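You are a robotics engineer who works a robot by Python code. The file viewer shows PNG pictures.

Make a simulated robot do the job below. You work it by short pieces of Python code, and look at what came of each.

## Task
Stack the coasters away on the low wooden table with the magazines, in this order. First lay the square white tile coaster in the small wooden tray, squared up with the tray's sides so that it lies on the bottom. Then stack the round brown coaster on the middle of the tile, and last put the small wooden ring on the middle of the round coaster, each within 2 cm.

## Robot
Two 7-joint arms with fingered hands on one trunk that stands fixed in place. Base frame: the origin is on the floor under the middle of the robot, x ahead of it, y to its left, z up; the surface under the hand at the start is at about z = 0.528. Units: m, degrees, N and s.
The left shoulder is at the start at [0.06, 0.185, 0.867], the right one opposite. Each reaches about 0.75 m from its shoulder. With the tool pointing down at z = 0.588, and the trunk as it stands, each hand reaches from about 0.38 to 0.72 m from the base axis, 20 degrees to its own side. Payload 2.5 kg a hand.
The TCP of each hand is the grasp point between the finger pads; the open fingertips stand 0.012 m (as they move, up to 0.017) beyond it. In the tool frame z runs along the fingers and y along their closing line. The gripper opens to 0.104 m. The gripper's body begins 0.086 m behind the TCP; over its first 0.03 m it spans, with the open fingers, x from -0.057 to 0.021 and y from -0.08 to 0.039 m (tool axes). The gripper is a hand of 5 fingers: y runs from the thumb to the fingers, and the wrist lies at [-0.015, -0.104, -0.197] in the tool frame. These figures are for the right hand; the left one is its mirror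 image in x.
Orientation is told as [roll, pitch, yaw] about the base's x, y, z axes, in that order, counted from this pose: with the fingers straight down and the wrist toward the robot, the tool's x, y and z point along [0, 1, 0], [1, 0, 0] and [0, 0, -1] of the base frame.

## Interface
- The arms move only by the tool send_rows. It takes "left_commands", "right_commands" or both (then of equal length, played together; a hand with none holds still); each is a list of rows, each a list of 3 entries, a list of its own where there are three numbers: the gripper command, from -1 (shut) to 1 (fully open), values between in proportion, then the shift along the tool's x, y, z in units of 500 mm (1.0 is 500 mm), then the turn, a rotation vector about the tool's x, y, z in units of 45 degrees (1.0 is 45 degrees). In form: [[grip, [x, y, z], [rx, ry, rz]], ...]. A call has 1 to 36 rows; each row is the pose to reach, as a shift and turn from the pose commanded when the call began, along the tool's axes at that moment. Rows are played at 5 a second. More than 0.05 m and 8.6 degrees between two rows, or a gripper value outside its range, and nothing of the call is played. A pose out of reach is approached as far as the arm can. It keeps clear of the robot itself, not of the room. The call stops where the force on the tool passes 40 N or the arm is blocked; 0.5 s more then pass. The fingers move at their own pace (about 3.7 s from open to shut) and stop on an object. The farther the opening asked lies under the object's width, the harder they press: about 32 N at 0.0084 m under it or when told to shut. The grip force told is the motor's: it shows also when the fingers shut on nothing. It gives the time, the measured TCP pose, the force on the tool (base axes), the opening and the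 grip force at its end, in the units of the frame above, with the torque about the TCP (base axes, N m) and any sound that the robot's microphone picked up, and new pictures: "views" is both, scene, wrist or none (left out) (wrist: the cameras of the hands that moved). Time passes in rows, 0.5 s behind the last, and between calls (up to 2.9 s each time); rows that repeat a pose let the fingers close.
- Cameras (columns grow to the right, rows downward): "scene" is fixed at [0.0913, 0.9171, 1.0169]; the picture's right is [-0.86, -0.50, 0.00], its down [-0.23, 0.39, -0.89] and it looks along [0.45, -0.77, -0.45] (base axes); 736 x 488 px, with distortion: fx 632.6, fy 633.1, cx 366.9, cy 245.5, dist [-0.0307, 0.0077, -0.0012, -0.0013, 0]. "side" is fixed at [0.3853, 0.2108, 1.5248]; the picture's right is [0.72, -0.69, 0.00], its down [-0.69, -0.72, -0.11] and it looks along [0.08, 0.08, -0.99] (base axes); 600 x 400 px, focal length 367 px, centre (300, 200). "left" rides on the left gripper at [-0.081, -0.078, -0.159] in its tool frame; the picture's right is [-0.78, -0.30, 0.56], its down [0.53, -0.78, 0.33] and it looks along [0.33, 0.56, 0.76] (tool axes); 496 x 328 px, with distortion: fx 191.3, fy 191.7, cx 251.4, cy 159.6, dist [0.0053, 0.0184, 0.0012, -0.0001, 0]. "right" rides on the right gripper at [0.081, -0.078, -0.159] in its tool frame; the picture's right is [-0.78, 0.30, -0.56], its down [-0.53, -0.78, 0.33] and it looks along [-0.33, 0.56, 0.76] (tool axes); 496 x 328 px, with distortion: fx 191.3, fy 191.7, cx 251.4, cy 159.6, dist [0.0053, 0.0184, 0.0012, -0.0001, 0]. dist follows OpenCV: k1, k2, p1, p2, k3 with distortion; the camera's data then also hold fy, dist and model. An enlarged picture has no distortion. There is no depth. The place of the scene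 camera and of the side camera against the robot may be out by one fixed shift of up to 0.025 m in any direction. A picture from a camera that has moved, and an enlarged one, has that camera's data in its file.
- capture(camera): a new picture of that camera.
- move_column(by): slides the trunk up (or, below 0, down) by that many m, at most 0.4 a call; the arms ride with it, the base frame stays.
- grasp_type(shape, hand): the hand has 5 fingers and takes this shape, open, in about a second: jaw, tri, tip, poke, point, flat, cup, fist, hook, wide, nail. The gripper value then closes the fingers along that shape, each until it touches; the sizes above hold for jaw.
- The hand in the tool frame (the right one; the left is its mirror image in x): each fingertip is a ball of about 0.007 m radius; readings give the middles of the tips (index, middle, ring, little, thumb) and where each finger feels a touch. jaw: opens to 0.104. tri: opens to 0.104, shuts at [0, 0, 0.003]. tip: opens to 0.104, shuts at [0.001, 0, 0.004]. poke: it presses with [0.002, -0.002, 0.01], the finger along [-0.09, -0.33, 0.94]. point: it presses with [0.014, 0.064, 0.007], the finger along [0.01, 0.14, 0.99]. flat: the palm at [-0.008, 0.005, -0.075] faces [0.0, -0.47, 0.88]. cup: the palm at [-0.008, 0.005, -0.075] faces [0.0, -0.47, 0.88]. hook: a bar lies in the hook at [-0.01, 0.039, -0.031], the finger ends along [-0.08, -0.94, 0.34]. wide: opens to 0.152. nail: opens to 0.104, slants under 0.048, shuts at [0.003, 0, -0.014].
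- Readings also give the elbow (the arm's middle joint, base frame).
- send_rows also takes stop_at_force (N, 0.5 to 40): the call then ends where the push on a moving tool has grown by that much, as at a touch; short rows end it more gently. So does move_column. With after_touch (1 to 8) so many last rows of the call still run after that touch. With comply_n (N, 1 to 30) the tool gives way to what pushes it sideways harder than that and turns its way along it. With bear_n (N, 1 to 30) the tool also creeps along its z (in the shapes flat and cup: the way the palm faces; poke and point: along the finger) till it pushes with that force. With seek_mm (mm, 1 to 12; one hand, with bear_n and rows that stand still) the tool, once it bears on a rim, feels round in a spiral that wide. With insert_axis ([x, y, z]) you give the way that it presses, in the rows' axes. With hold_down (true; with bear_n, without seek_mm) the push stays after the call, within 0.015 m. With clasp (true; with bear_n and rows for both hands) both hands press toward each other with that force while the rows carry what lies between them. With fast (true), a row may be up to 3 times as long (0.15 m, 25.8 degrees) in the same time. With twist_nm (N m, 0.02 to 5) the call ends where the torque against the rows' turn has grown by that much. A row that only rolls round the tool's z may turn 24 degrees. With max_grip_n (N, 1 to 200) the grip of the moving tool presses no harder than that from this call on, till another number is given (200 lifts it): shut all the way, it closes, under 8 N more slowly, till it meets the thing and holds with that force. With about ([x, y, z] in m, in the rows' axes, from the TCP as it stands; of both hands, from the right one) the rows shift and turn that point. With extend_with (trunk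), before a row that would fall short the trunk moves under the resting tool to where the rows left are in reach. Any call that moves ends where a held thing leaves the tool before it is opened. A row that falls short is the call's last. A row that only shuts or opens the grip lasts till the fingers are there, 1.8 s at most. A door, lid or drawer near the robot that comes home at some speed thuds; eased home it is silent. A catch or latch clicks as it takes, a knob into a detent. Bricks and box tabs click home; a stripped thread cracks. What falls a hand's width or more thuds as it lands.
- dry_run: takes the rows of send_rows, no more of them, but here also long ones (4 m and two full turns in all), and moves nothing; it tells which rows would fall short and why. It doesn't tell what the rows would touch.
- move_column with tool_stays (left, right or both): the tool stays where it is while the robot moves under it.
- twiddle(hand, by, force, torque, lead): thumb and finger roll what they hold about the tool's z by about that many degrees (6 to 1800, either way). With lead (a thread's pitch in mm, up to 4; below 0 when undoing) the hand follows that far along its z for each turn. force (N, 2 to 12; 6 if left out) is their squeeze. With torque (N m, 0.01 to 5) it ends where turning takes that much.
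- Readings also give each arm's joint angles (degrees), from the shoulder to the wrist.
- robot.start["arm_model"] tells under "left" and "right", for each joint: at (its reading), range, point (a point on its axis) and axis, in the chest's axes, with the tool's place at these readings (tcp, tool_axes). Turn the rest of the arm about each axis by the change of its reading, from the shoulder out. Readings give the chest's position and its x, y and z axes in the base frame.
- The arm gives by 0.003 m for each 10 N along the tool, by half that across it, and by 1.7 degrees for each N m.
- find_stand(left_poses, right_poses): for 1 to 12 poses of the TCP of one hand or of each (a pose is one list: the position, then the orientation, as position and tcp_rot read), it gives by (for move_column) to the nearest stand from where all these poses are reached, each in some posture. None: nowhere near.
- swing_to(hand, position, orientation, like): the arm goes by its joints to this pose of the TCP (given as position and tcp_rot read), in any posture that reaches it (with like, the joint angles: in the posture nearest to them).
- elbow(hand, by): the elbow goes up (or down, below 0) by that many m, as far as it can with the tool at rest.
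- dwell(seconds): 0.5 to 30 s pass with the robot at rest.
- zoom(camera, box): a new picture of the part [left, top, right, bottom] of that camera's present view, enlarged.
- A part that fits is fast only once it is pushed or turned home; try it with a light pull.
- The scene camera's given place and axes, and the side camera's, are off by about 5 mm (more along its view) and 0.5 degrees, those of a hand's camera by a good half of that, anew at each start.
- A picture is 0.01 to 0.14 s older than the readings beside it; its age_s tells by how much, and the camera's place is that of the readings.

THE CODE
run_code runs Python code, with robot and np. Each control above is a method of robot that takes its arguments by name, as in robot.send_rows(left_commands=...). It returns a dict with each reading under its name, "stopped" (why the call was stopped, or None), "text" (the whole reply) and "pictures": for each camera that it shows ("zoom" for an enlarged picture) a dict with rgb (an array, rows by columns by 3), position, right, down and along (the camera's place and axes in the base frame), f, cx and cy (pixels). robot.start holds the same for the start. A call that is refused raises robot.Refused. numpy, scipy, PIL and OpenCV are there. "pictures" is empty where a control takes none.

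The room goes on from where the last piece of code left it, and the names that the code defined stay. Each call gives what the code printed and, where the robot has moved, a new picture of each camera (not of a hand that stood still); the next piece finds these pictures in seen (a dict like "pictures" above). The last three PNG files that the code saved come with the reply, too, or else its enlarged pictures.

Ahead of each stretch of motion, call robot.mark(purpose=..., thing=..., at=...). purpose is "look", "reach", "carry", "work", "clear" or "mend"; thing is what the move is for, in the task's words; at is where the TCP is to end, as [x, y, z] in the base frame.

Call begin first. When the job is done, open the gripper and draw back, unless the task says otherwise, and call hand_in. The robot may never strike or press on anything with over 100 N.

Request:
begin()

```text
The code runs in /workdir/runs/start0.
time: 0.0
left_position: [0.3587, 0.3892, 0.7667]
left_tcp_rot: [0.0, 0.2, 0.0]
left_wrist_force: [0.0, 1.4, -0.4]
left_ft_torque: [0.01, 0.0, -0.01]
left_opening: 0.1039
left_grip_force: 0.0
left_shape: jaw
left_fingertips: [[-0.0059, 0.0585, 0.0031], [0.0112, 0.0593, 0.0039], [0.0278, 0.0602, 0.0001], [0.0422, 0.0571, -0.0185], [0.0004, -0.0588, 0.0022]]
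left_joint angles: [1.6, 68.7, 40.5, 117.9, 76.0, -100.6, 13.3]
left_elbow: [0.0802, 0.4438, 0.7825]
right_position: [0.5383, 0.0518, 0.8205]
right_tcp_rot: [-0.1, 0.1, 0.0]
right_wrist_force: [-0.3, -0.3, -0.1]
right_ft_torque: [-0.03, 0.0, -0.01]
right_opening: 0.1039
right_grip_force: 0.1
right_shape: jaw
right_fingertips: [[0.0054, 0.0577, 0.0031], [-0.0116, 0.0589, 0.0041], [-0.0282, 0.0585, 0.0003], [-0.0426, 0.0564, -0.0191], [-0.0003, -0.059, 0.0019]]
right_joint angles: [106.3, 3.7, -80.3, 68.0, -112.2, 89.4, -117.4]
right_elbow: [0.3202, -0.1845, 0.9456]
trunk travel left (down, up): [-0.422, 0.428]
chest position: [0.0023, 0.0014, 0.8677]
chest axes: [[1.0, -0.0002, -0.0034], [0.0002, 1.0, -0.0022], [0.0034, 0.0022, 1.0]]
at 0 s; pictures: scene, right, left, side
```

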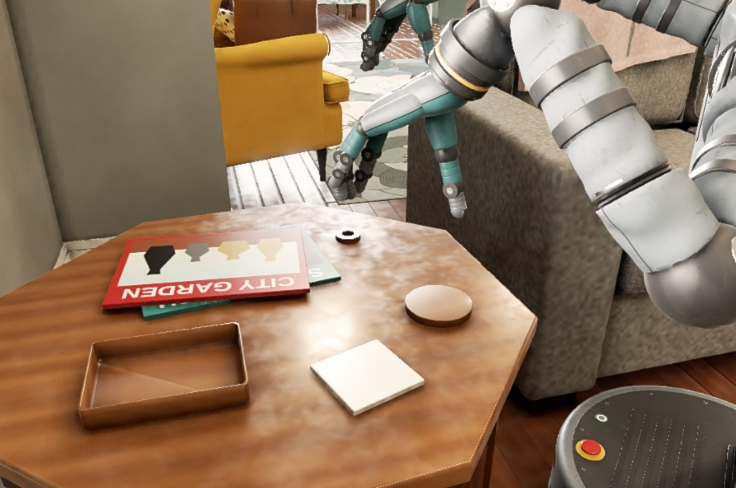

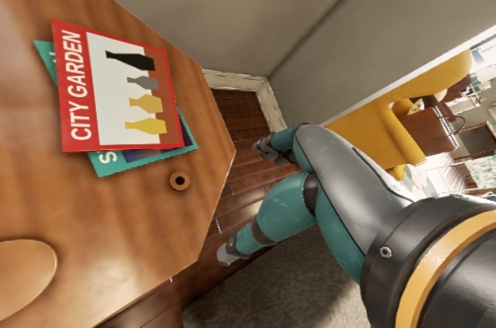

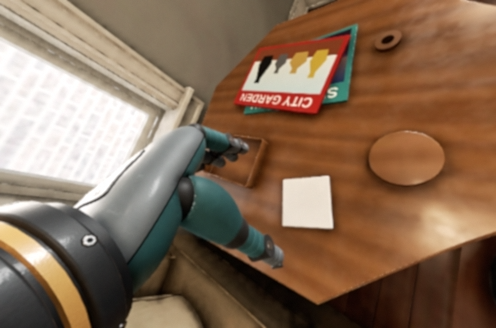

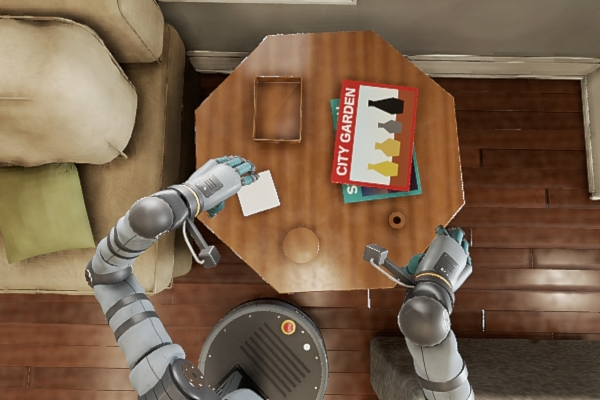

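```python
from PIL import Image
import json
print(robot.start.keys())
for k,v in robot.start['pictures'].items():
    print(k,{a:(b if a!='rgb' else b.shape) for a,b in v.items()})
print(robot.start['arm_model'])
Z={}
def zoom(cam,box,name):
    r=robot.zoom(camera=cam,box=box)
    p=r['pictures']['zoom']; Z[name]=p
    Image.fromarray(p['rgb']).save(name+'.png')
    print(name,{a:(b if a!='rgb' else b.shape) for a,b in p.items()})
    return p
zoom('scene',[290,320,440,430],'sc_tile')
zoom('scene',[60,300,270,440],'sc_tray')
zoom('scene',[310,205,490,340],'sc_round')
```

```text
dict_keys(['stopped', 'text', 'time', 'left_position', 'left_tcp_rot', 'left_wrist_force', 'left_ft_torque', 'left_opening', 'left_grip_force', 'left_shape', 'left_fingertips', 'left_joint angles', 'left_elbow', 'right_position', 'right_tcp_rot', 'right_wrist_force', 'right_ft_torque', 'right_opening', 'right_grip_force', 'right_shape', 'right_fingertips', 'right_joint angles', 'right_elbow', 'trunk travel left (down, up)', 'chest position', 'chest axes', 'pictures', 'arm_model'])
scene {'position': array([0.0913, 0.9171, 1.0169]), 'right': array([-0.8647, -0.5022,  0.    ]), 'down': array([-0.2254,  0.3881, -0.8937]), 'along': array([ 0.4488, -0.7728, -0.4487]), 'f': 632.6, 'cx': 366.9, 'cy': 245.5, 'fy': 633.1, 'dist': array([-0.0307,  0.0077, -0.0012, -0.0013,  0.    ]), 'model': 'radial', 'age_s': 0.043, 'rgb': (488, 736, 3)}
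right {'position': array([0.4604, 0.1336, 0.9793]), 'right': array([ 0.2981, -0.7751,  0.5569]), 'down': array([-0.7775, -0.5357, -0.3293]), 'along': array([ 0.5537, -0.3349, -0.7624]), 'f': 191.3, 'cx': 251.4, 'cy': 159.6, 'fy': 191.7, 'dist': array([ 0.0053,  0.0184,  0.0012, -0.0001,  0.    ]), 'model': 'radial', 'age_s': 0.048, 'rgb': (328, 496, 3)}
left {'position': array([0.2806, 0.3072, 0.9255]), 'right': array([-0.298 , -0.776 , -0.5558]), 'down': array([-0.7766,  0.5356, -0.3315]), 'along': array([ 0.555 ,  0.3329, -0.7624]), 'f': 191.3, 'cx': 251.4, 'cy': 159.6, 'fy': 191.7, 'dist': array([ 0.0053,  0.0184,  0.0012, -0.0001,  0.    ]), 'model': 'radial', 'age_s': 0.035, 'rgb': (328, 496, 3)}
side {'position': array([0.3853, 0.2108, 1.5248]), 'right': array([ 0.7217, -0.6922,  0.    ]), 'down': array([-0.6877, -0.7169, -0.1146]), 'along': array([ 0.0793,  0.0827, -0.9934]), 'f': 367.0, 'cx': 300.0, 'cy': 200.0, 'age_s': 0.021, 'rgb': (400, 600, 3)}
{'left': {'at': [1.65, 68.75, 40.46, 117.85, 75.98, -100.55, 13.32], 'range': [[-66.0, 170.0], [-23.0, 147.0], [-147.0, 147.0], [2.0, 144.0], [-164.0, 164.0], [-115.0, 115.0], [-172.0, 172.0]], 'point': [[0.0571, 0.1229, 0.0004], [0.0571, 0.1831, 0.0006], [0.058, 0.2586, -0.0286], [0.075, 0.4396, -0.0841], [0.1352, 0.4396, -0.0254], [0.2478, 0.3999, 0.1002], [0.2812, 0.4, 0.0565]], 'axis': [[0.0, -1.0, -0.0022], [0.9995, -0.0001, 0.0321], [-0.0116, -0.9328, 0.3602], [0.6714, -0.2742, -0.6885], [-0.6497, 0.2291, -0.7248], [-0.1832, -0.9726, -0.1432], [-0.6063, -0.0029, 0.7952]], 'slides': [False, False, False, False, False, False, False], 'tcp': [0.3534, 0.3856, -0.0965], 'tool_axes': [[0.0, 1.0, 0.0036], [1.0, 0.0, 0.0057], [0.0057, 0.0036, -1.0]]}, 'right': {'at': [106.31, 3.68, -80.35, 67.97, -112.24, 89.45, -117.36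], 'range': [[-66.0, 170.0], [-23.0, 147.0], [-147.0, 147.0], [2.0, 144.0], [-164.0, 164.0], [-115.0, 115.0], [-172.0, 172.0]], 'point': [[0.0571, -0.1267, -0.0001], [0.0571, -0.1869, -0.0003], [0.1346, -0.1922, 0.0227], [0.3157, -0.1848, 0.0799], [0.3636, -0.121, 0.1061], [0.4279, 0.0329, 0.1536], [0.4613, 0.0331, 0.1099]], 'axis': [[0.0, -1.0, -0.0022], [0.2841, 0.0022, -0.9588], [0.9568, -0.0648, 0.2834], [-0.2904, -0.1694, 0.9418], [0.371, 0.8873, 0.274], [-0.7066, 0.4611, -0.5368], [0.6062, 0.0031, -0.7953]], 'slides': [False, False, False, False, False, False, False], 'tcp': [0.5334, 0.0486, -0.043], 'tool_axes': [[-0.0004, 1.0, 0.0035], [1.0, 0.0004, 0.0055], [0.0055, 0.0035, -1.0]]}}
sc_tile {'position': array([0.0913, 0.9171, 1.0169]), 'right': array([-0.8647, -0.5022,  0.    ]), 'down': array([-0.2254,  0.3881, -0.8937]), 'along': array([ 0.4488, -0.7728, -0.4487]), 'f': 2781.4, 'cx': 375.9, 'cy': -327.9, 'age_s': 0.043, 'rgb': (486, 736, 3)}
sc_tray {'position': array([0.0913, 0.9171, 1.0169]), 'right': array([-0.8647, -0.5022,  0.    ]), 'down': array([-0.2254,  0.3881, -0.8937]), 'along': array([ 0.4488, -0.7728, -0.4487]), 'f': 2169.4, 'cx': 1064.6, 'cy': -187.0, 'age_s': 0.043, 'rgb': (486, 736, 3)}
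sc_round {'position': array([0.0913, 0.9171, 1.0169]), 'right': array([-0.8647, -0.5022,  0.    ]), 'down': array([-0.2254,  0.3881, -0.8937]), 'along': array([ 0.4488, -0.7728, -0.4487]), 'f': 2275.4, 'cx': 248.2, 'cy': 145.7, 'age_s': 0.043, 'rgb': (486, 736, 3)}
at 0 s; pictures: sc_tile.png, sc_tray.png, sc_round.png
```

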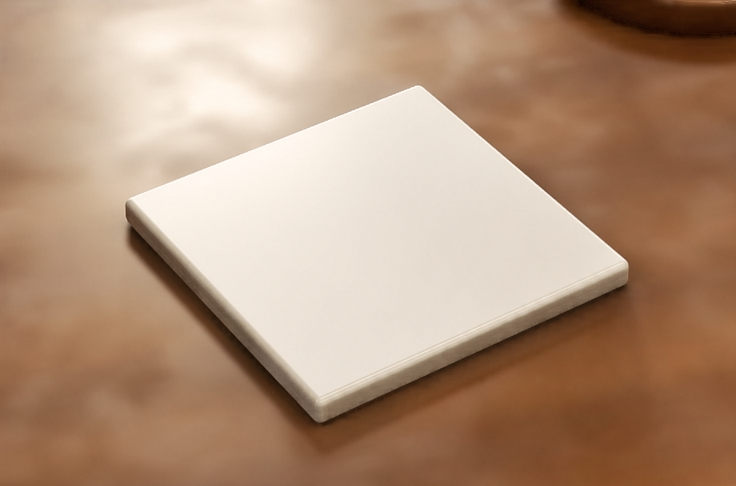

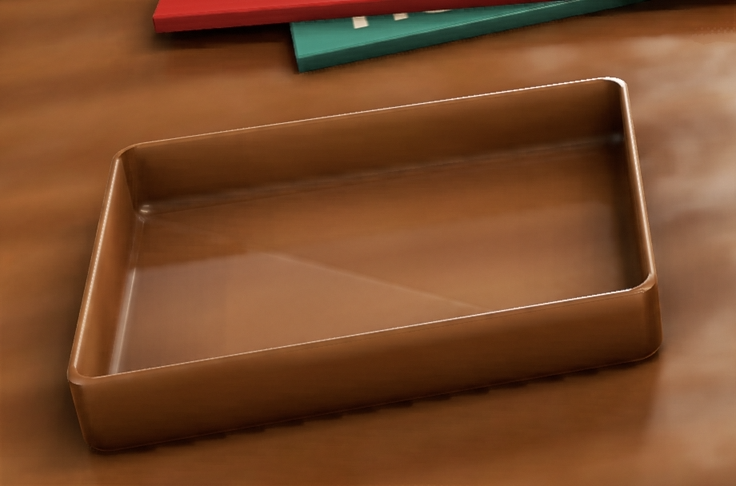

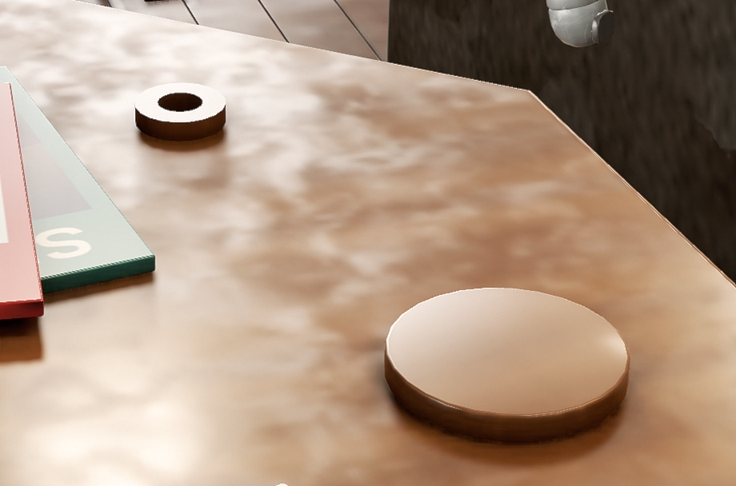

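```python
zoom('side',[210,160,310,226],'si_tile')
zoom('side',[220,68,340,148],'si_tray')
zoom('side',[270,190,420,290],'si_round')
```

```text
si_tile {'position': array([0.3853, 0.2108, 1.5248]), 'right': array([ 0.7217, -0.6922,  0.    ]), 'down': array([-0.6877, -0.7169, -0.1146]), 'along': array([ 0.0793,  0.0827, -0.9934]), 'f': 2202.1, 'cx': 540.0, 'cy': 242.0, 'age_s': 0.021, 'rgb': (400, 600, 3)}
si_tray {'position': array([0.3853, 0.2108, 1.5248]), 'right': array([ 0.7217, -0.6922,  0.    ]), 'down': array([-0.6877, -0.7169, -0.1146]), 'along': array([ 0.0793,  0.0827, -0.9934]), 'f': 1835.1, 'cx': 400.0, 'cy': 660.0, 'age_s': 0.021, 'rgb': (400, 600, 3)}
si_round {'position': array([0.3853, 0.2108, 1.5248]), 'right': array([ 0.7217, -0.6922,  0.    ]), 'down': array([-0.6877, -0.7169, -0.1146]), 'along': array([ 0.0793,  0.0827, -0.9934]), 'f': 1468.1, 'cx': 120.0, 'cy': 40.0, 'age_s': 0.021, 'rgb': (400, 600, 3)}
at 0 s; pictures: si_tile.png, si_tray.png, si_round.png
```

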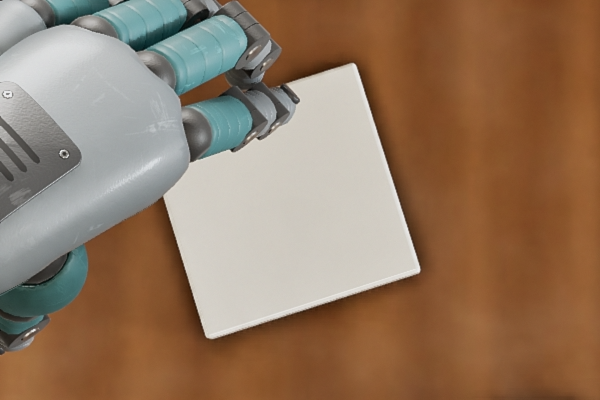

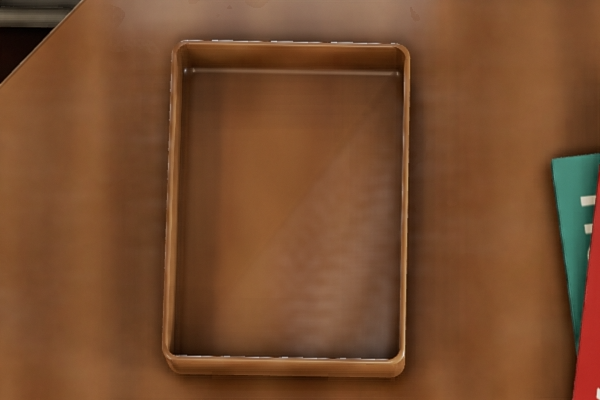

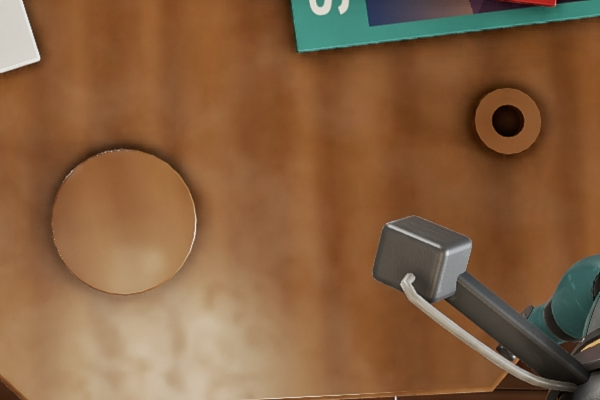

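```python
zoom('left',[260,165,360,240],'l_tile')
zoom('left',[355,120,460,195],'l_round')
zoom('left',[350,15,430,70],'l_ring')
```

```text
l_tile {'position': array([0.2806, 0.3072, 0.9255]), 'right': array([-0.298 , -0.776 , -0.5558]), 'down': array([-0.7766,  0.5356, -0.3315]), 'along': array([ 0.555 ,  0.3329, -0.7624]), 'f': 830.4, 'cx': -5.7, 'cy': -23.0, 'age_s': 0.035, 'rgb': (324, 496, 3)}
l_round {'position': array([0.2806, 0.3072, 0.9255]), 'right': array([-0.298 , -0.776 , -0.5558]), 'down': array([-0.7766,  0.5356, -0.3315]), 'along': array([ 0.555 ,  0.3329, -0.7624]), 'f': 832.2, 'cx': -417.6, 'cy': 171.6, 'age_s': 0.035, 'rgb': (324, 496, 3)}
l_ring {'position': array([0.2806, 0.3072, 0.9255]), 'right': array([-0.298 , -0.776 , -0.5558]), 'down': array([-0.7766,  0.5356, -0.3315]), 'along': array([ 0.555 ,  0.3329, -0.7624]), 'f': 1130.1, 'cx': -554.4, 'cy': 841.3, 'age_s': 0.035, 'rgb': (324, 496, 3)}
at 0 s; pictures: l_tile.png, l_round.png, l_ring.png
```

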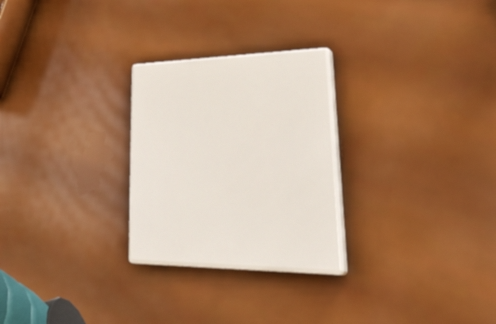

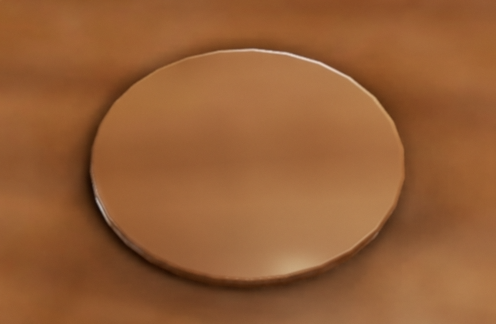

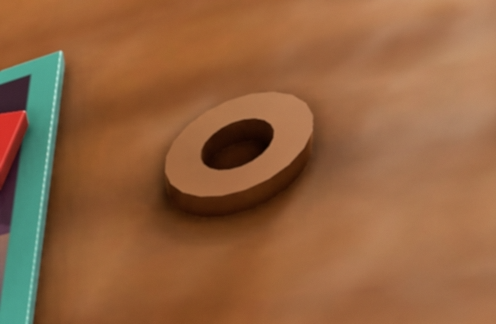

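```python
zoom('right',[140,152,222,210],'r_ring')
zoom('left',[195,120,295,200],'l_tray')
zoom('right',[0,0,270,200],'r_mag')
```

```text
r_ring {'position': array([0.4604, 0.1336, 0.9793]), 'right': array([ 0.2981, -0.7751,  0.5569]), 'down': array([-0.7775, -0.5357, -0.3293]), 'along': array([ 0.5537, -0.3349, -0.7624]), 'f': 1073.0, 'cx': 641.7, 'cy': 42.7, 'age_s': 0.048, 'rgb': (324, 496, 3)}
l_tray {'position': array([0.2806, 0.3072, 0.9255]), 'right': array([-0.298 , -0.776 , -0.5558]), 'down': array([-0.7766,  0.5356, -0.3315]), 'along': array([ 0.555 ,  0.3329, -0.7624]), 'f': 777.2, 'cx': 273.8, 'cy': 160.5, 'age_s': 0.035, 'rgb': (324, 496, 3)}
r_mag {'position': array([0.4604, 0.1336, 0.9793]), 'right': array([ 0.2981, -0.7751,  0.5569]), 'down': array([-0.7775, -0.5357, -0.3293]), 'along': array([ 0.5537, -0.3349, -0.7624]), 'f': 313.3, 'cx': 414.7, 'cy': 258.2, 'age_s': 0.048, 'rgb': (324, 496, 3)}
at 0 s; pictures: r_ring.png, l_tray.png, r_mag.png
```

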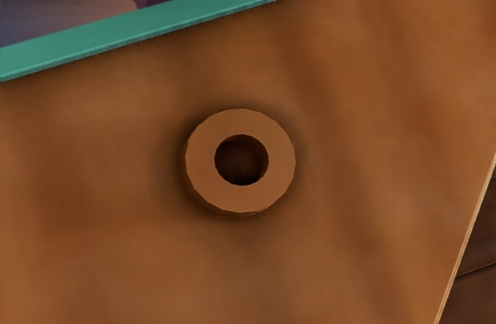

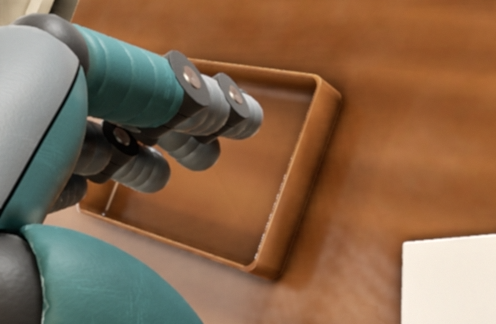

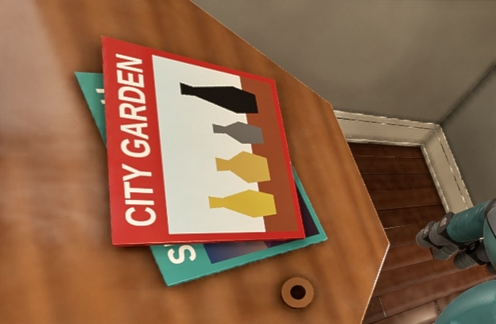

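```python
from scipy.spatial.transform import Rotation as Rot
from scipy.optimize import least_squares
import cv2
def ray(p,u,v):
    if 'dist' in p and p.get('dist') is not None:
        K=np.array([[p['f'],0,p['cx']],[0,p.get('fy',p['f']),p['cy']],[0,0,1]])
        x,y=cv2.undistortPoints(np.array([[[u,v]]],float),K,np.array(p['dist']))[0,0]
    else:
        x=(u-p['cx'])/p['f'];y=(v-p['cy'])/p['f']
    d=np.array(p['right'])*x+np.array(p['down'])*y+np.array(p['along'])
    return np.array(p['position']),d/np.linalg.norm(d)
def onz(p,u,v,z):
    o,d=ray(p,u,v);return o+d*(z-o[2])/d[2]
def tri(obs):
    A=np.zeros((3,3));b=np.zeros(3)
    for p,u,v in obs:
        o,d=ray(p,u,v);M=np.eye(3)-np.outer(d,d);A+=M;b+=M@o
    X=np.linalg.solve(A,b)
    return X,[round(float(np.linalg.norm(np.cross(X-ray(p,u,v)[0],ray(p,u,v)[1]))),4) for p,u,v in obs]
np.set_printoptions(precision=4,suppress=True,linewidth=160)
for k,v in robot.start['pictures'].items(): Z['s_'+k]=v
OBS={
'tA':[('sc_tile',420,84),('si_tile',421,270),('l_tile',330,46)],
'tB':[('sc_tile',125,202),('si_tile',355,62),('l_tile',131,64)],
'tC':[('sc_tile',320,404),('l_tile',128,262)],
'tD':[('sc_tile',630,262),('si_tile',207,336),('l_tile',342,274)],
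'round':[('sc_round',507,350),('si_round',124.5,221),('l_round',247,160)],
'ring':[('sc_round',180,102),('si_round',508,120.5),('l_ring',238,143.5),('r_ring',241.5,160)],
'trNR':[('sc_tray',623,76),('si_tray',404,361),('l_tray',322,72)],
'trNL':[('sc_tray',657,288),('si_tray',163,357),('l_tray',254,273)],
'trFR':[('sc_tray',116,148),('si_tray',410,44)],
'trFL':[('sc_tray',67,383),('si_tray',173,40),('l_tray',74,209)],
'green':[('sc_round',154,256),('si_round',299,51),('l_ring',61,51),('r_mag',166,285)],
}
for k,o in OBS.items():
    print(k,*tri([(Z[n],u,v) for n,u,v in o]))
    for n,u,v in o: print('    ',n,onz(Z[n],u,v,0.536 if k[:2]!='tr' else 0.56))
```

```text
tA [0.4186 0.3261 0.5426] [0.0009, 0.006, 0.0054]
     sc_tile [0.4238 0.3185 0.536 ]
     si_tile [0.4167 0.3211 0.536 ]
     l_tile [0.4226 0.3317 0.536 ]
tB [0.4617 0.4151 0.5429] [0.0012, 0.0054, 0.0045]
     sc_tile [0.4672 0.4093 0.536 ]
     si_tile [0.4605 0.4112 0.536 ]
     l_tile [0.4667 0.4217 0.536 ]
tC [0.3738 0.4611 0.5449] [0.0016, 0.0016]
     sc_tile [0.3774 0.4526 0.536 ]
     l_tile [0.3776 0.4652 0.536 ]
tD [0.33   0.3704 0.5441] [0.0008, 0.0062, 0.0057]
     sc_tile [0.3339 0.3623 0.536 ]
     si_tile [0.3267 0.3661 0.536 ]
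     l_tile [0.3339 0.377  0.536 ]
round [0.3842 0.2083 0.5443] [0.0018, 0.0056, 0.0054]
     sc_round [0.3915 0.1942 0.536 ]
     si_round [0.3821 0.2031 0.536 ]
     l_round [0.3869 0.2118 0.536 ]
ring [0.6141 0.0832 0.5445] [0.0018, 0.0092, 0.0053, 0.0054]
     sc_round [0.6251 0.0644 0.536 ]
     si_round [0.6151 0.0728 0.536 ]
     l_ring [0.62   0.0844 0.536 ]
     r_ring [0.6179 0.0876 0.536 ]
trNR [0.5763 0.4099 0.5647] [0.0008, 0.0041, 0.0035]
     sc_tray [0.5814 0.4057 0.56  ]
     si_tray [0.5763 0.4068 0.56  ]
     l_tray [0.5815 0.4149 0.56  ]
trNL [0.4844 0.4999 0.5648] [0.0014, 0.0029, 0.0019]
     sc_tray [0.4897 0.4963 0.56  ]
     si_tray [0.484  0.4984 0.56  ]
     l_tray [0.4873 0.5047 0.56  ]
trFR [0.7033 0.5342 0.562 ] [0.0017, 0.0017]
     sc_tray [0.7081 0.533  0.56  ]
     si_tray [0.7026 0.5337 0.56  ]
trFL [0.6099 0.6256 0.5646] [0.0018, 0.0019, 0.0008]
     sc_tray [0.6175 0.6231 0.56  ]
     si_tray [0.61   0.6257 0.56  ]
     l_tray [0.6135 0.6302 0.56  ]
green [0.5459 0.1995 0.6073] [0.0608, 0.0118, 0.0739, 0.0109]
     sc_round [0.5543 0.2005 0.536 ]
     si_round [0.5466 0.2038 0.536 ]
     l_ring [0.718  0.0902 0.536 ]
     r_mag [0.5505 0.218  0.536 ]
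at 0 s; pictures: none, as the robot has not moved
```

```python
OBS['green']=[('sc_round',154,256),('si_round',299,51),('r_mag',166,285)]
def camof(n):
    return {'sc':'scene','si':'side','l':'left','r':'right'}[n.split('_')[0]] if not n.startswith('s_') else n[2:]
cams=['scene','side','left','right']
def corr(p,dt,dr):
    q=dict(p);R=Rot.from_rotvec(dr).as_matrix()
    q['position']=np.array(p['position'])+dt
    for a in('right','down','along'):q[a]=R@np.array(p[a])
    return q
def proj(p,X):
    X=np.atleast_2d(X);d=X-p['position']
    c=np.stack([d@p['right'],d@p['down'],d@p['along']],1)
    if p.get('dist') is not None:
        K=np.array([[p['f'],0,p['cx']],[0,p.get('fy',p['f']),p['cy']],[0,0,1]])
        return cv2.projectPoints(c,np.zeros(3),np.zeros(3),K,np.array(p['dist']))[0][:,0]
    return np.stack([p['cx']+p['f']*c[:,0]/c[:,2],p['cy']+p['f']*c[:,1]/c[:,2]],1)
def BA(OBS):
    names=list(OBS)
    X0=np.array([tri([(Z[n],u,v) for n,u,v in OBS[k]])[0] for k in names])
    def unpack(x):
        sh=x[:3];C=x[3:27].reshape(4,6);P=x[27:].reshape(-1,3);return sh,C,P
    def res(x):
        sh,C,P=unpack(x);r=list(sh/0.012)
        for i,c in enumerate(cams):
            s=1 if i<2 else .55
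            r+=list(C[i,:3]/(0.0035*s))+list(C[i,3:]/np.radians(.35*s))
        for k,X in zip(names,P):
            for n,u,v in OBS[k]:
                i=cams.index(camof(n));q=corr(Z[n],C[i,:3]+(sh if i<2 else 0),C[i,3:])
                r+=list((proj(q,X)[0]-[u,v])/2.0)
        return np.array(r)
    s=least_squares(res,np.r_[np.zeros(27),X0.ravel()],loss='soft_l1')
    sh,C,P=unpack(s.x);print('cost',s.cost,'shift',sh);print(C[:,:3],np.degrees(C[:,3:]))
    return sh,C,dict(zip(names,P))
sh,C,P=BA(OBS)
for k in P:print(k,P[k])
for a,b in[('tA','tB'),('tB','tC'),('tC','tD'),('tD','tA'),('trNR','trNL'),('trNL','trFL'),('trFL','trFR'),('trFR','trNR')]:
    d=P[b]-P[a];print(a,b,np.linalg.norm(d),np.degrees(np.arctan2(d[1],d[0])))
zoom('scene',[300,100,500,232],'sc_hand')
zoom('left',[150,100,350,290],'l_hand')
zoom('side',[170,140,290,275],'si_hand')
```

```text
cost 7.396070098215386 shift [ 0.004   0.0109 -0.0069]
[[-0.0005  0.0003  0.0012]
 [ 0.0008  0.0004 -0.0019]
 [-0.0005  0.0004  0.0002]
 [ 0.0004 -0.0006 -0.    ]] [[-0.1008  0.02   -0.1829]
 [ 0.0548 -0.0459 -0.1302]
 [ 0.0255 -0.0116  0.0913]
 [-0.0514 -0.0286 -0.0074]]
tA [0.4225 0.3325 0.535 ]
tB [0.4662 0.4223 0.5347]
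tC [0.3768 0.4662 0.5353]
tD [0.3332 0.3774 0.536 ]
round [0.387  0.214  0.5385]
ring [0.6175 0.0869 0.5391]
trNR [0.5811 0.4171 0.5575]
trNL [0.4892 0.5081 0.5576]
trFR [0.7072 0.5434 0.5571]
trFL [0.6153 0.6344 0.5585]
green [0.5509 0.2162 0.5359]
tA tB 0.09983488545018362 64.03495318660399
tB tC 0.09961453720282416 153.8352267754739
tC tD 0.09895288970763202 -116.15567104474441
tD tA 0.09995281281874792 -26.67080548016865
trNR trNL 0.12931448635825224 135.27535563981021
trNL trFL 0.17840335074335523 45.0535204913665
trFL trFR 0.12929938069857358 -44.70021287724001
trFR trNR 0.17845649626388493 -134.93907946770366
sc_hand {'position': array([0.0913, 0.9171, 1.0169]), 'right': array([-0.8647, -0.5022,  0.    ]), 'down': array([-0.2254,  0.3881, -0.8937]), 'along': array([ 0.4488, -0.7728, -0.4487]), 'f': 2321.8, 'cx': 245.7, 'cy': 535.2, 'age_s': 0.043, 'rgb': (486, 736, 3)}
l_hand {'position': array([0.2806, 0.3072, 0.9255]), 'right': array([-0.298 , -0.776 , -0.5558]), 'down': array([-0.7766,  0.5356, -0.3315]), 'along': array([ 0.555 ,  0.3329, -0.7624]), 'f': 329.0, 'cx': 250.3, 'cy': 102.3, 'age_s': 0.035, 'rgb': (324, 496, 3)}
si_hand {'position': array([0.3853, 0.2108, 1.5248]), 'right': array([ 0.7217, -0.6922,  0.    ]), 'down': array([-0.6877, -0.7169, -0.1146]), 'along': array([ 0.0793,  0.0827, -0.9934]), 'f': 1087.5, 'cx': 507.4, 'cy': 177.8, 'age_s': 0.021, 'rgb': (400, 600, 3)}
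at 0 s; pictures: sc_hand.png, l_hand.png, si_hand.png
```

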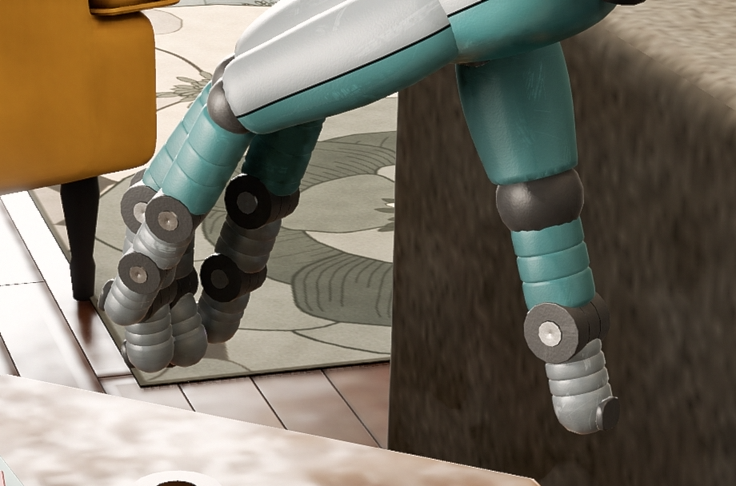

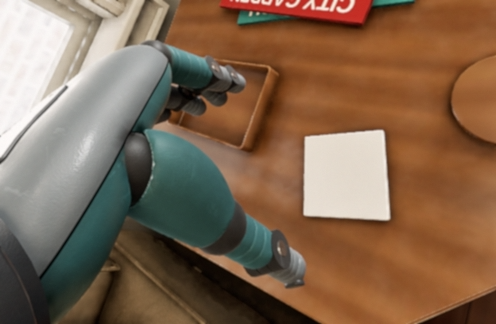

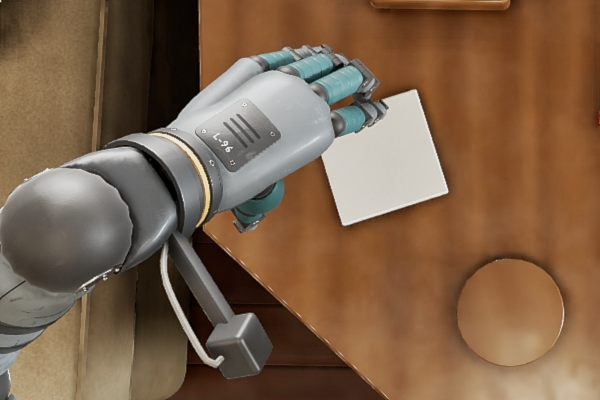

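```python
def cc(p,cam):
    i=cams.index(cam)
    if i<2: return corr(p,C[i,:3]+sh,C[i,3:])
    return p
def rect(c,a,b,yaw,z):
    u=np.array([np.cos(np.radians(yaw)),np.sin(np.radians(yaw))]);v=np.array([-u[1],u[0]])
    return np.array([[*(np.array(c[:2])+s*a/2*u+t*b/2*v),z] for s,t in[(1,1),(1,-1),(-1,-1),(-1,1)]])
def circ(c,d,z):
    t=np.linspace(0,2*np.pi,60,endpoint=False)
    return np.stack([c[0]+d/2*np.cos(t),c[1]+d/2*np.sin(t),z+0*t],1)
def overlay(p,polys,name,s=2,pts=()):
    im=cv2.resize(p['rgb'],None,fx=s,fy=s,interpolation=cv2.INTER_CUBIC).copy()
    cols=[(0,255,0),(0,160,255),(255,0,255),(255,255,0)]
    for i,poly in enumerate(polys):
        uv=proj(p,poly)*s
        cv2.polylines(im,[np.round(uv*16).astype(np.int32)],True,cols[i%4],1,cv2.LINE_AA,4)
    for X in pts:
        uv=proj(p,X)[0]*s; rr=0.007*p['f']/((X-p['position'])@p['along'])*s
        cv2.circle(im,tuple(int(x) for x in np.round(uv*16)),int(rr*16),(255,0,0),1,cv2.LINE_AA,4)
    Image.fromarray(im).save(name+'.png')
tile_c=np.mean([P[k] for k in('tA','tB','tC','tD')],0)
tray_c=np.mean([P[k] for k in('trNR','trNL','trFR','trFL')],0)
print(tile_c,tray_c)
overlay(cc(Z['sc_tile'],'scene'),[rect(tile_c,.1,.1,63.8,.5355),rect(tile_c,.1,.1,63.8,.5275)],'o1')
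overlay(cc(Z['sc_tray'],'scene'),[rect(tray_c,.18,.13,45.15,.5577),rect(tray_c,.18,.13,45.15,.5275),rect(tray_c,.17,.12,45.15,.532)],'o2')
overlay(cc(Z['sc_round'],'scene'),[circ(P['round'],.096,.5385),circ(P['round'],.096,.5275),circ(P['ring'],.044,.5391),circ(P['ring'],.044,.5275)],'o3')
```

```text
[0.3997 0.3996 0.5353] [0.5982 0.5257 0.5577]
at 0 s; pictures: o1.png, o2.png, o3.png
```

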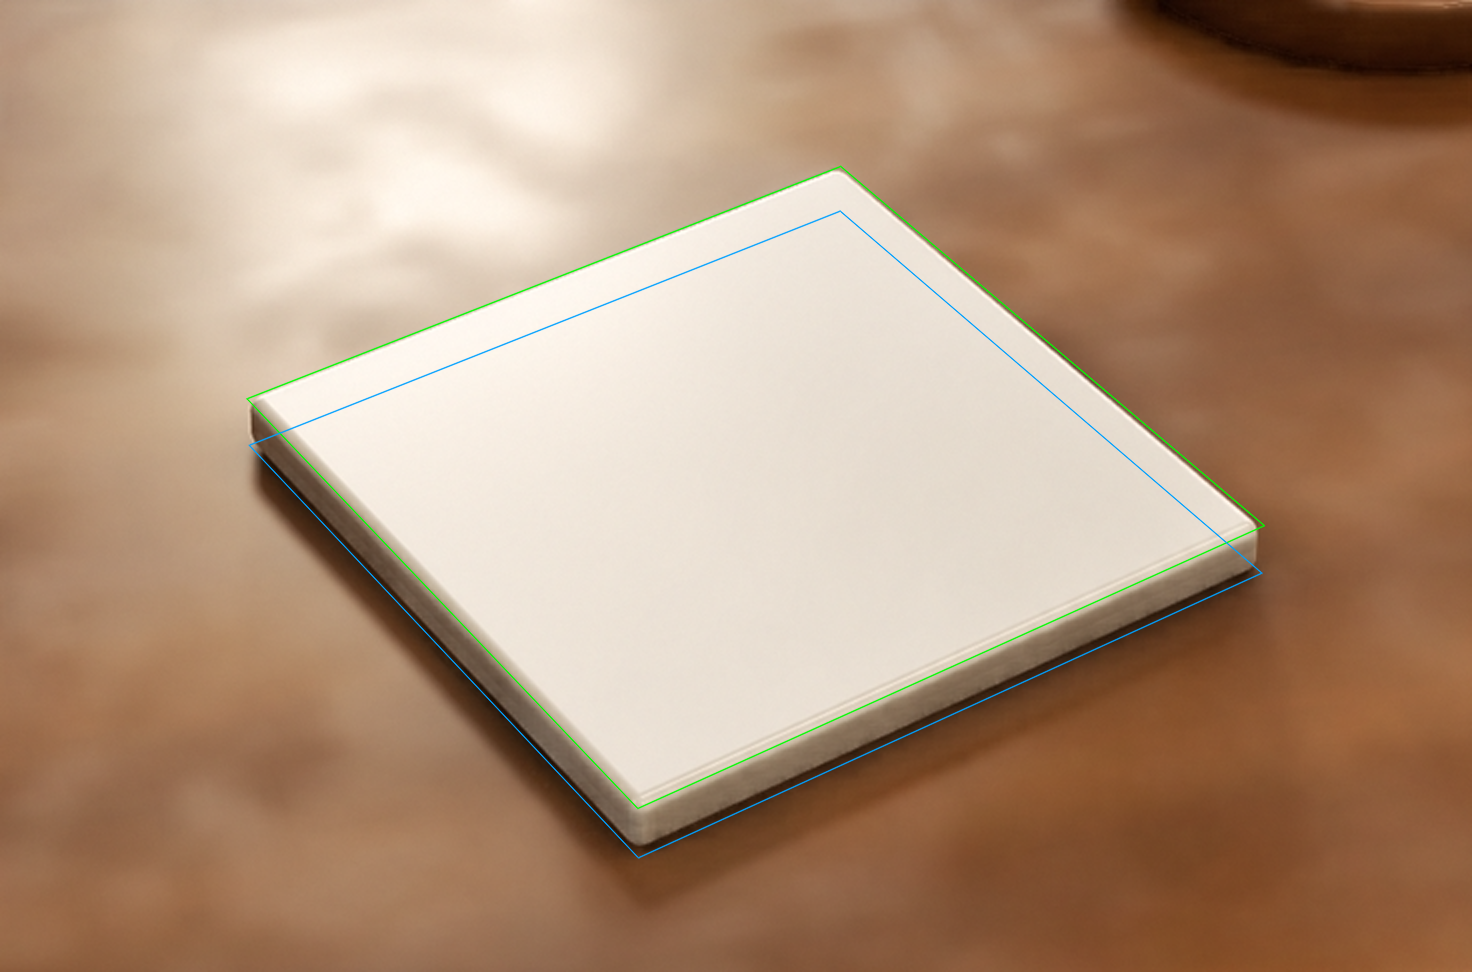

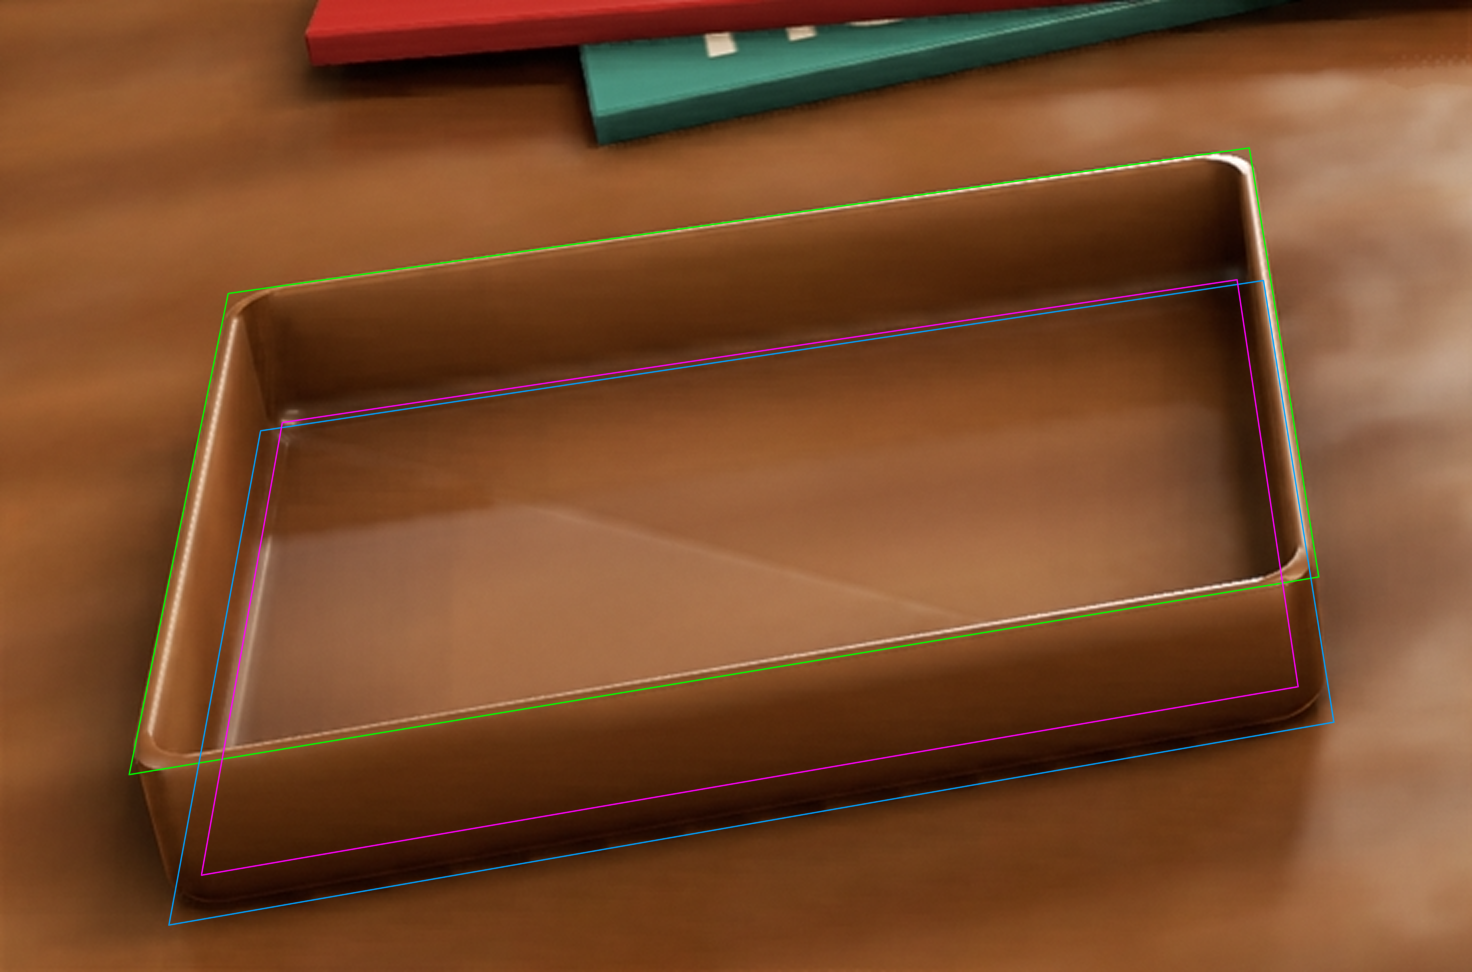

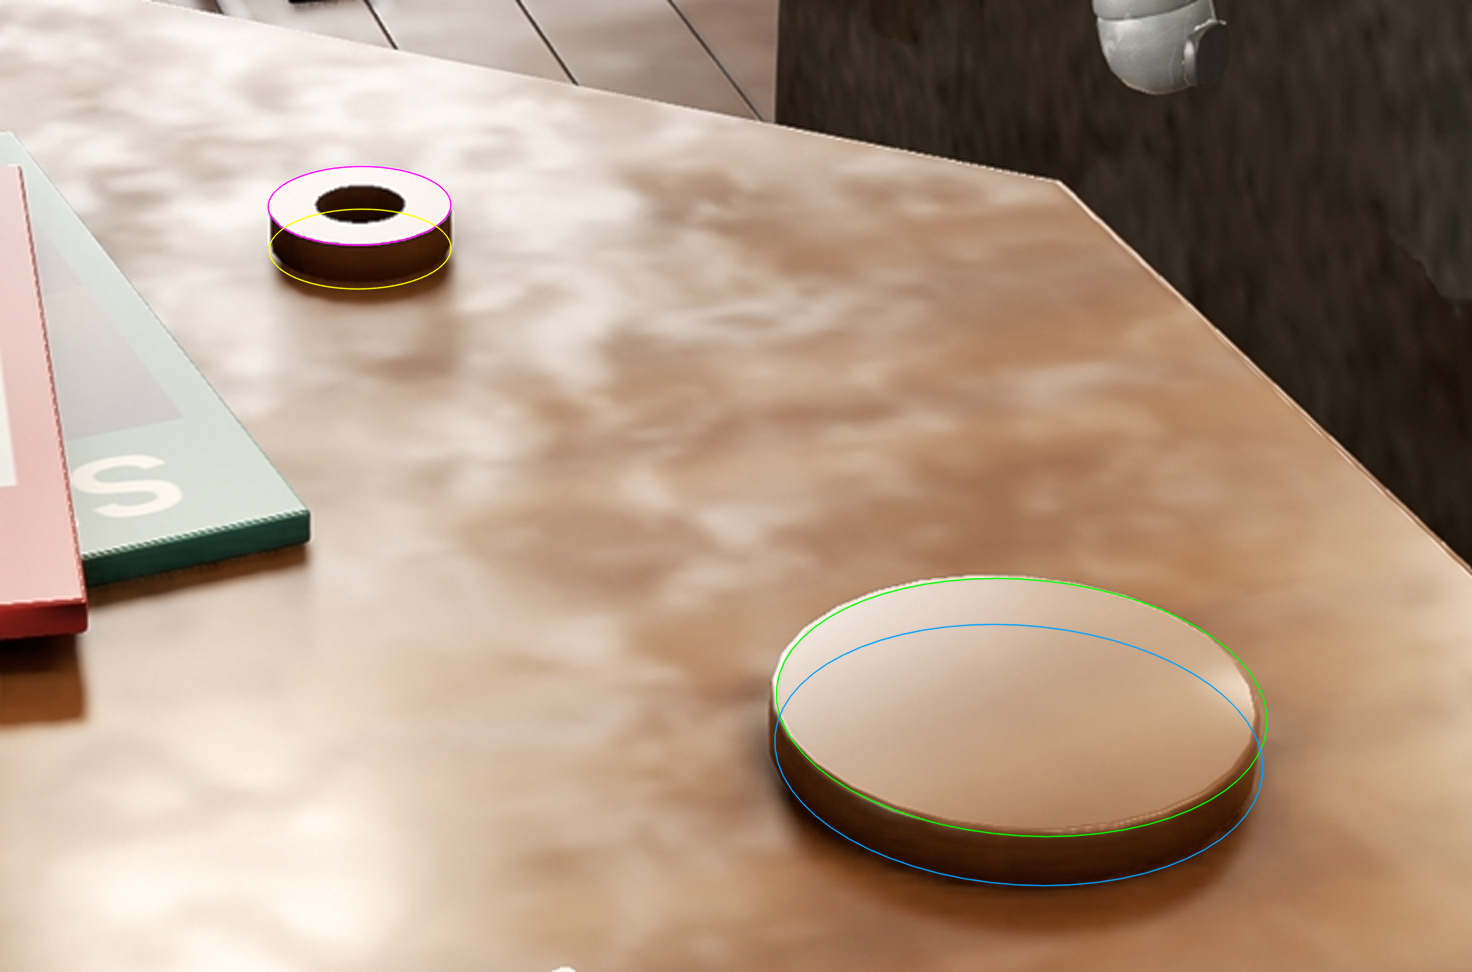

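```python
from scipy.spatial.transform import Slerp
from scipy.interpolate import CubicSpline, PchipInterpolator
R0=np.array([[0,1,0],[1,0,0],[0,0,-1]],float).T
def Rm(rpy): return Rot.from_euler('xyz',rpy,degrees=True).as_matrix()@R0
def rpy_of(R): return Rot.from_matrix(R@R0.T).as_euler('xyz',degrees=True)
last=robot.start
cmd=[np.array(last['left_position']),Rm(last['left_tcp_rot'])]
def rows_of(poses,base=None):
    p0,Ra=base or cmd
    out=[]
    for g,p,rpy in poses:
        s=Ra.T@(np.array(p)-p0)/0.5
        r=np.degrees(Rot.from_matrix(Ra.T@Rm(rpy)).as_rotvec())/45
        out.append([float(g),[float(x) for x in s],[float(x) for x in r]])
    return out
def tips(r,hand='left'):
    return np.array(r[hand+'_position'])+np.array(r[hand+'_fingertips'])@Rm(r[hand+'_tcp_rot']).T
def show(r):
    print('\n'.join(l for l in r['text'].split('\n') if not l.startswith('right')))
    print('tips base\n',tips(r))
def go(poses,**kw):
    global last,cmd
    r=robot.send_rows(left_commands=rows_of(poses),**kw);last=r
    if r['stopped'] or 'bear_n' in kw or 'comply_n' in kw:
        cmd=[np.array(r['left_position']),Rm(r['left_tcp_rot'])]
    else:
        cmd=[np.array(poses[-1][1],float),Rm(poses[-1][2])]
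    show(r);return r
def dry(poses):
    r=robot.dry_run(left_commands=rows_of(poses));print(r['text']);return r
T=[.3997,.3996];TR=[.5982,.5257];RD=[.388,.2146];RG=[.6175,.0869]
dry([(1,[*T,.60],[0,0,64]),(1,[*T,.538],[0,0,64]),(1,[*T,.60],[0,0,64]),(1,[*TR,.60],[0,0,45]),(1,[*TR,.542],[0,0,45]),(1,[*TR,.60],[0,0,45]),
     (1,[*RD,.60],[0,0,10]),(1,[*RD,.538],[0,0,10]),(1,[*RD,.60],[0,0,10]),(1,[*TR,.60],[0,0,45]),(1,[*TR,.55],[0,0,45]),(1,[*TR,.60],[0,0,45]),
     (1,[*RG,.60],[0,0,0]),(1,[*RG,.538],[0,0,0]),(1,[*RG,.60],[0,0,0]),(1,[*TR,.60],[0,0,40]),(1,[*TR,.56],[0,0,40])])
print(robot.find_stand(left_poses=[[*T,.538,0,0,64],[*TR,.542,0,0,45],[*RD,.538,0,0,10],[*RG,.538,0,0,0]])['text'])
```

```text
left hand would fall short: row 4, 5, 6, 10, 11, 12, 16, 17 (row 4: the arm is stretched; short by 0.01 m and 1.0 degrees; no clear posture reaches the last pose from here; it does with the tool turned by [19.0, -23.0, 0.0] degrees about the base axes; with extend_with the robot looks for a place from which the rows are in reach)
left fingertips at the last pose, as now bent (base frame): [[0.646, 0.557, 0.559], [0.636, 0.571, 0.557], [0.626, 0.585, 0.561], [0.614, 0.594, 0.58], [0.553, 0.487, 0.559]]
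by: None
at 0 s; pictures: scene, side
```

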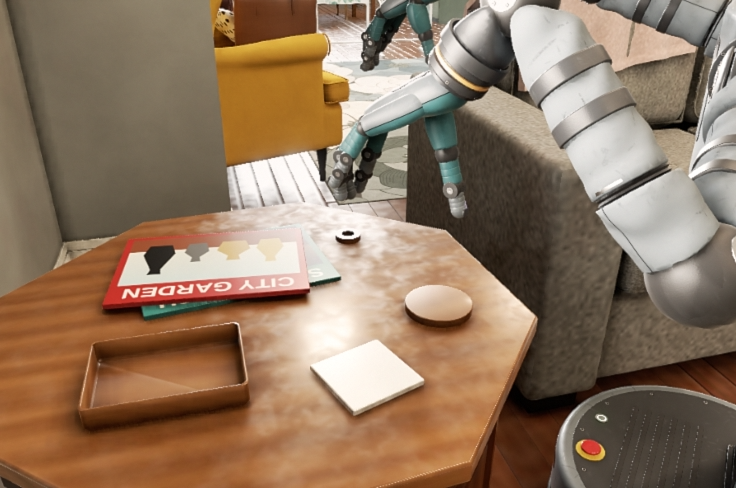

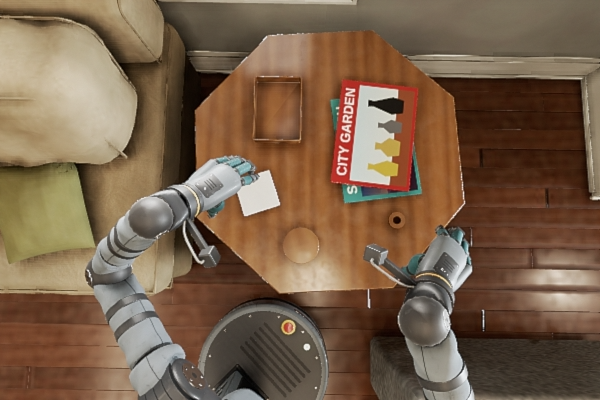

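```python
def tilt(yaw,pitch=0,roll=0):
    # pitch>0: wrist leans back toward robot (thumb lower)
    R=Rot.from_euler('z',yaw,degrees=True)*Rot.from_euler('y',-pitch,degrees=True)*Rot.from_euler('x',roll,degrees=True)
    return list(R.as_euler('xyz',degrees=True))
u45=np.array([np.cos(np.radians(45.15)),np.sin(np.radians(45.15))])
for dz in(0.06,0.09,0.12):
  for off,pit in((0.010,1),(0.010,2),(0.008,2.5)):
    Q=np.array(TR)-off*u45
    print('---',dz,off,pit)
    ps=[(1,[*T,.60],tilt(64,1)),(1,[*T,.538],tilt(64,1)),(1,[*T,.60],tilt(64,1)),(1,[*Q,.60],tilt(45,pit)),(1,[*Q,.542],tilt(45,pit)),(1,[*Q,.60],tilt(45,pit)),
     (1,[*RD,.60],[0,0,20]),(1,[*RD,.538],[0,0,20]),(1,[*RD,.60],[0,0,20]),(1,[*Q,.60],tilt(45,pit)),(1,[*Q,.55],tilt(45,pit)),(1,[*Q,.60],tilt(45,pit))]
    print(robot.dry_run(left_commands=rows_of([(g,np.array(p)+[0,0,dz],r) for g,p,r in ps]))['text'].split('\n')[0])
sc=cc(Z['s_scene'],'scene');si=cc(Z['s_side'],'side')
print(onz(sc,535,410,0))
for z in(.5,.6,.7):print(z,onz(si,378,340,z),onz(si,600,338,z),onz(sc,520,135,z),onz(sc,460,105,z))
zoom('scene',[380,0,736,420],'sofa')
```

```text
--- 0.06 0.01 1
every row is in reach
--- 0.06 0.01 2
every row is in reach
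--- 0.06 0.008 2.5
every row is in reach
--- 0.09 0.01 1
every row is in reach
--- 0.09 0.01 2
every row is in reach
--- 0.09 0.008 2.5
every row is in reach
--- 0.12 0.01 1
every row is in reach
--- 0.12 0.01 2
every row is in reach
--- 0.12 0.008 2.5
every row is in reach
[ 0.3263 -0.2705  0.    ]
0.5 [ 0.3612 -0.1077  0.5   ] [ 0.7917 -0.5154  0.5   ] [ 0.5785 -0.7667  0.5   ] [ 0.8523 -0.9946  0.5   ]
0.6 [ 0.364  -0.0753  0.6   ] [ 0.7522 -0.4428  0.6   ] [ 0.4839 -0.4352  0.6   ] [ 0.7041 -0.6185  0.6   ]
0.7 [ 0.3669 -0.0428  0.7   ] [ 0.7126 -0.3702  0.7   ] [ 0.3893 -0.1036  0.7   ] [ 0.556  -0.2423  0.7   ]
sofa {'position': array([0.0913, 0.9171, 1.0169]), 'right': array([-0.8647, -0.5022,  0.    ]), 'down': array([-0.2254,  0.3881, -0.8937]), 'along': array([ 0.4488, -0.7728, -0.4487]), 'f': 723.0, 'cx': 301.9, 'cy': 283.8, 'age_s': 0.043, 'rgb': (486, 736, 3)}
at 0 s; pictures: scene, side, sofa.png
```

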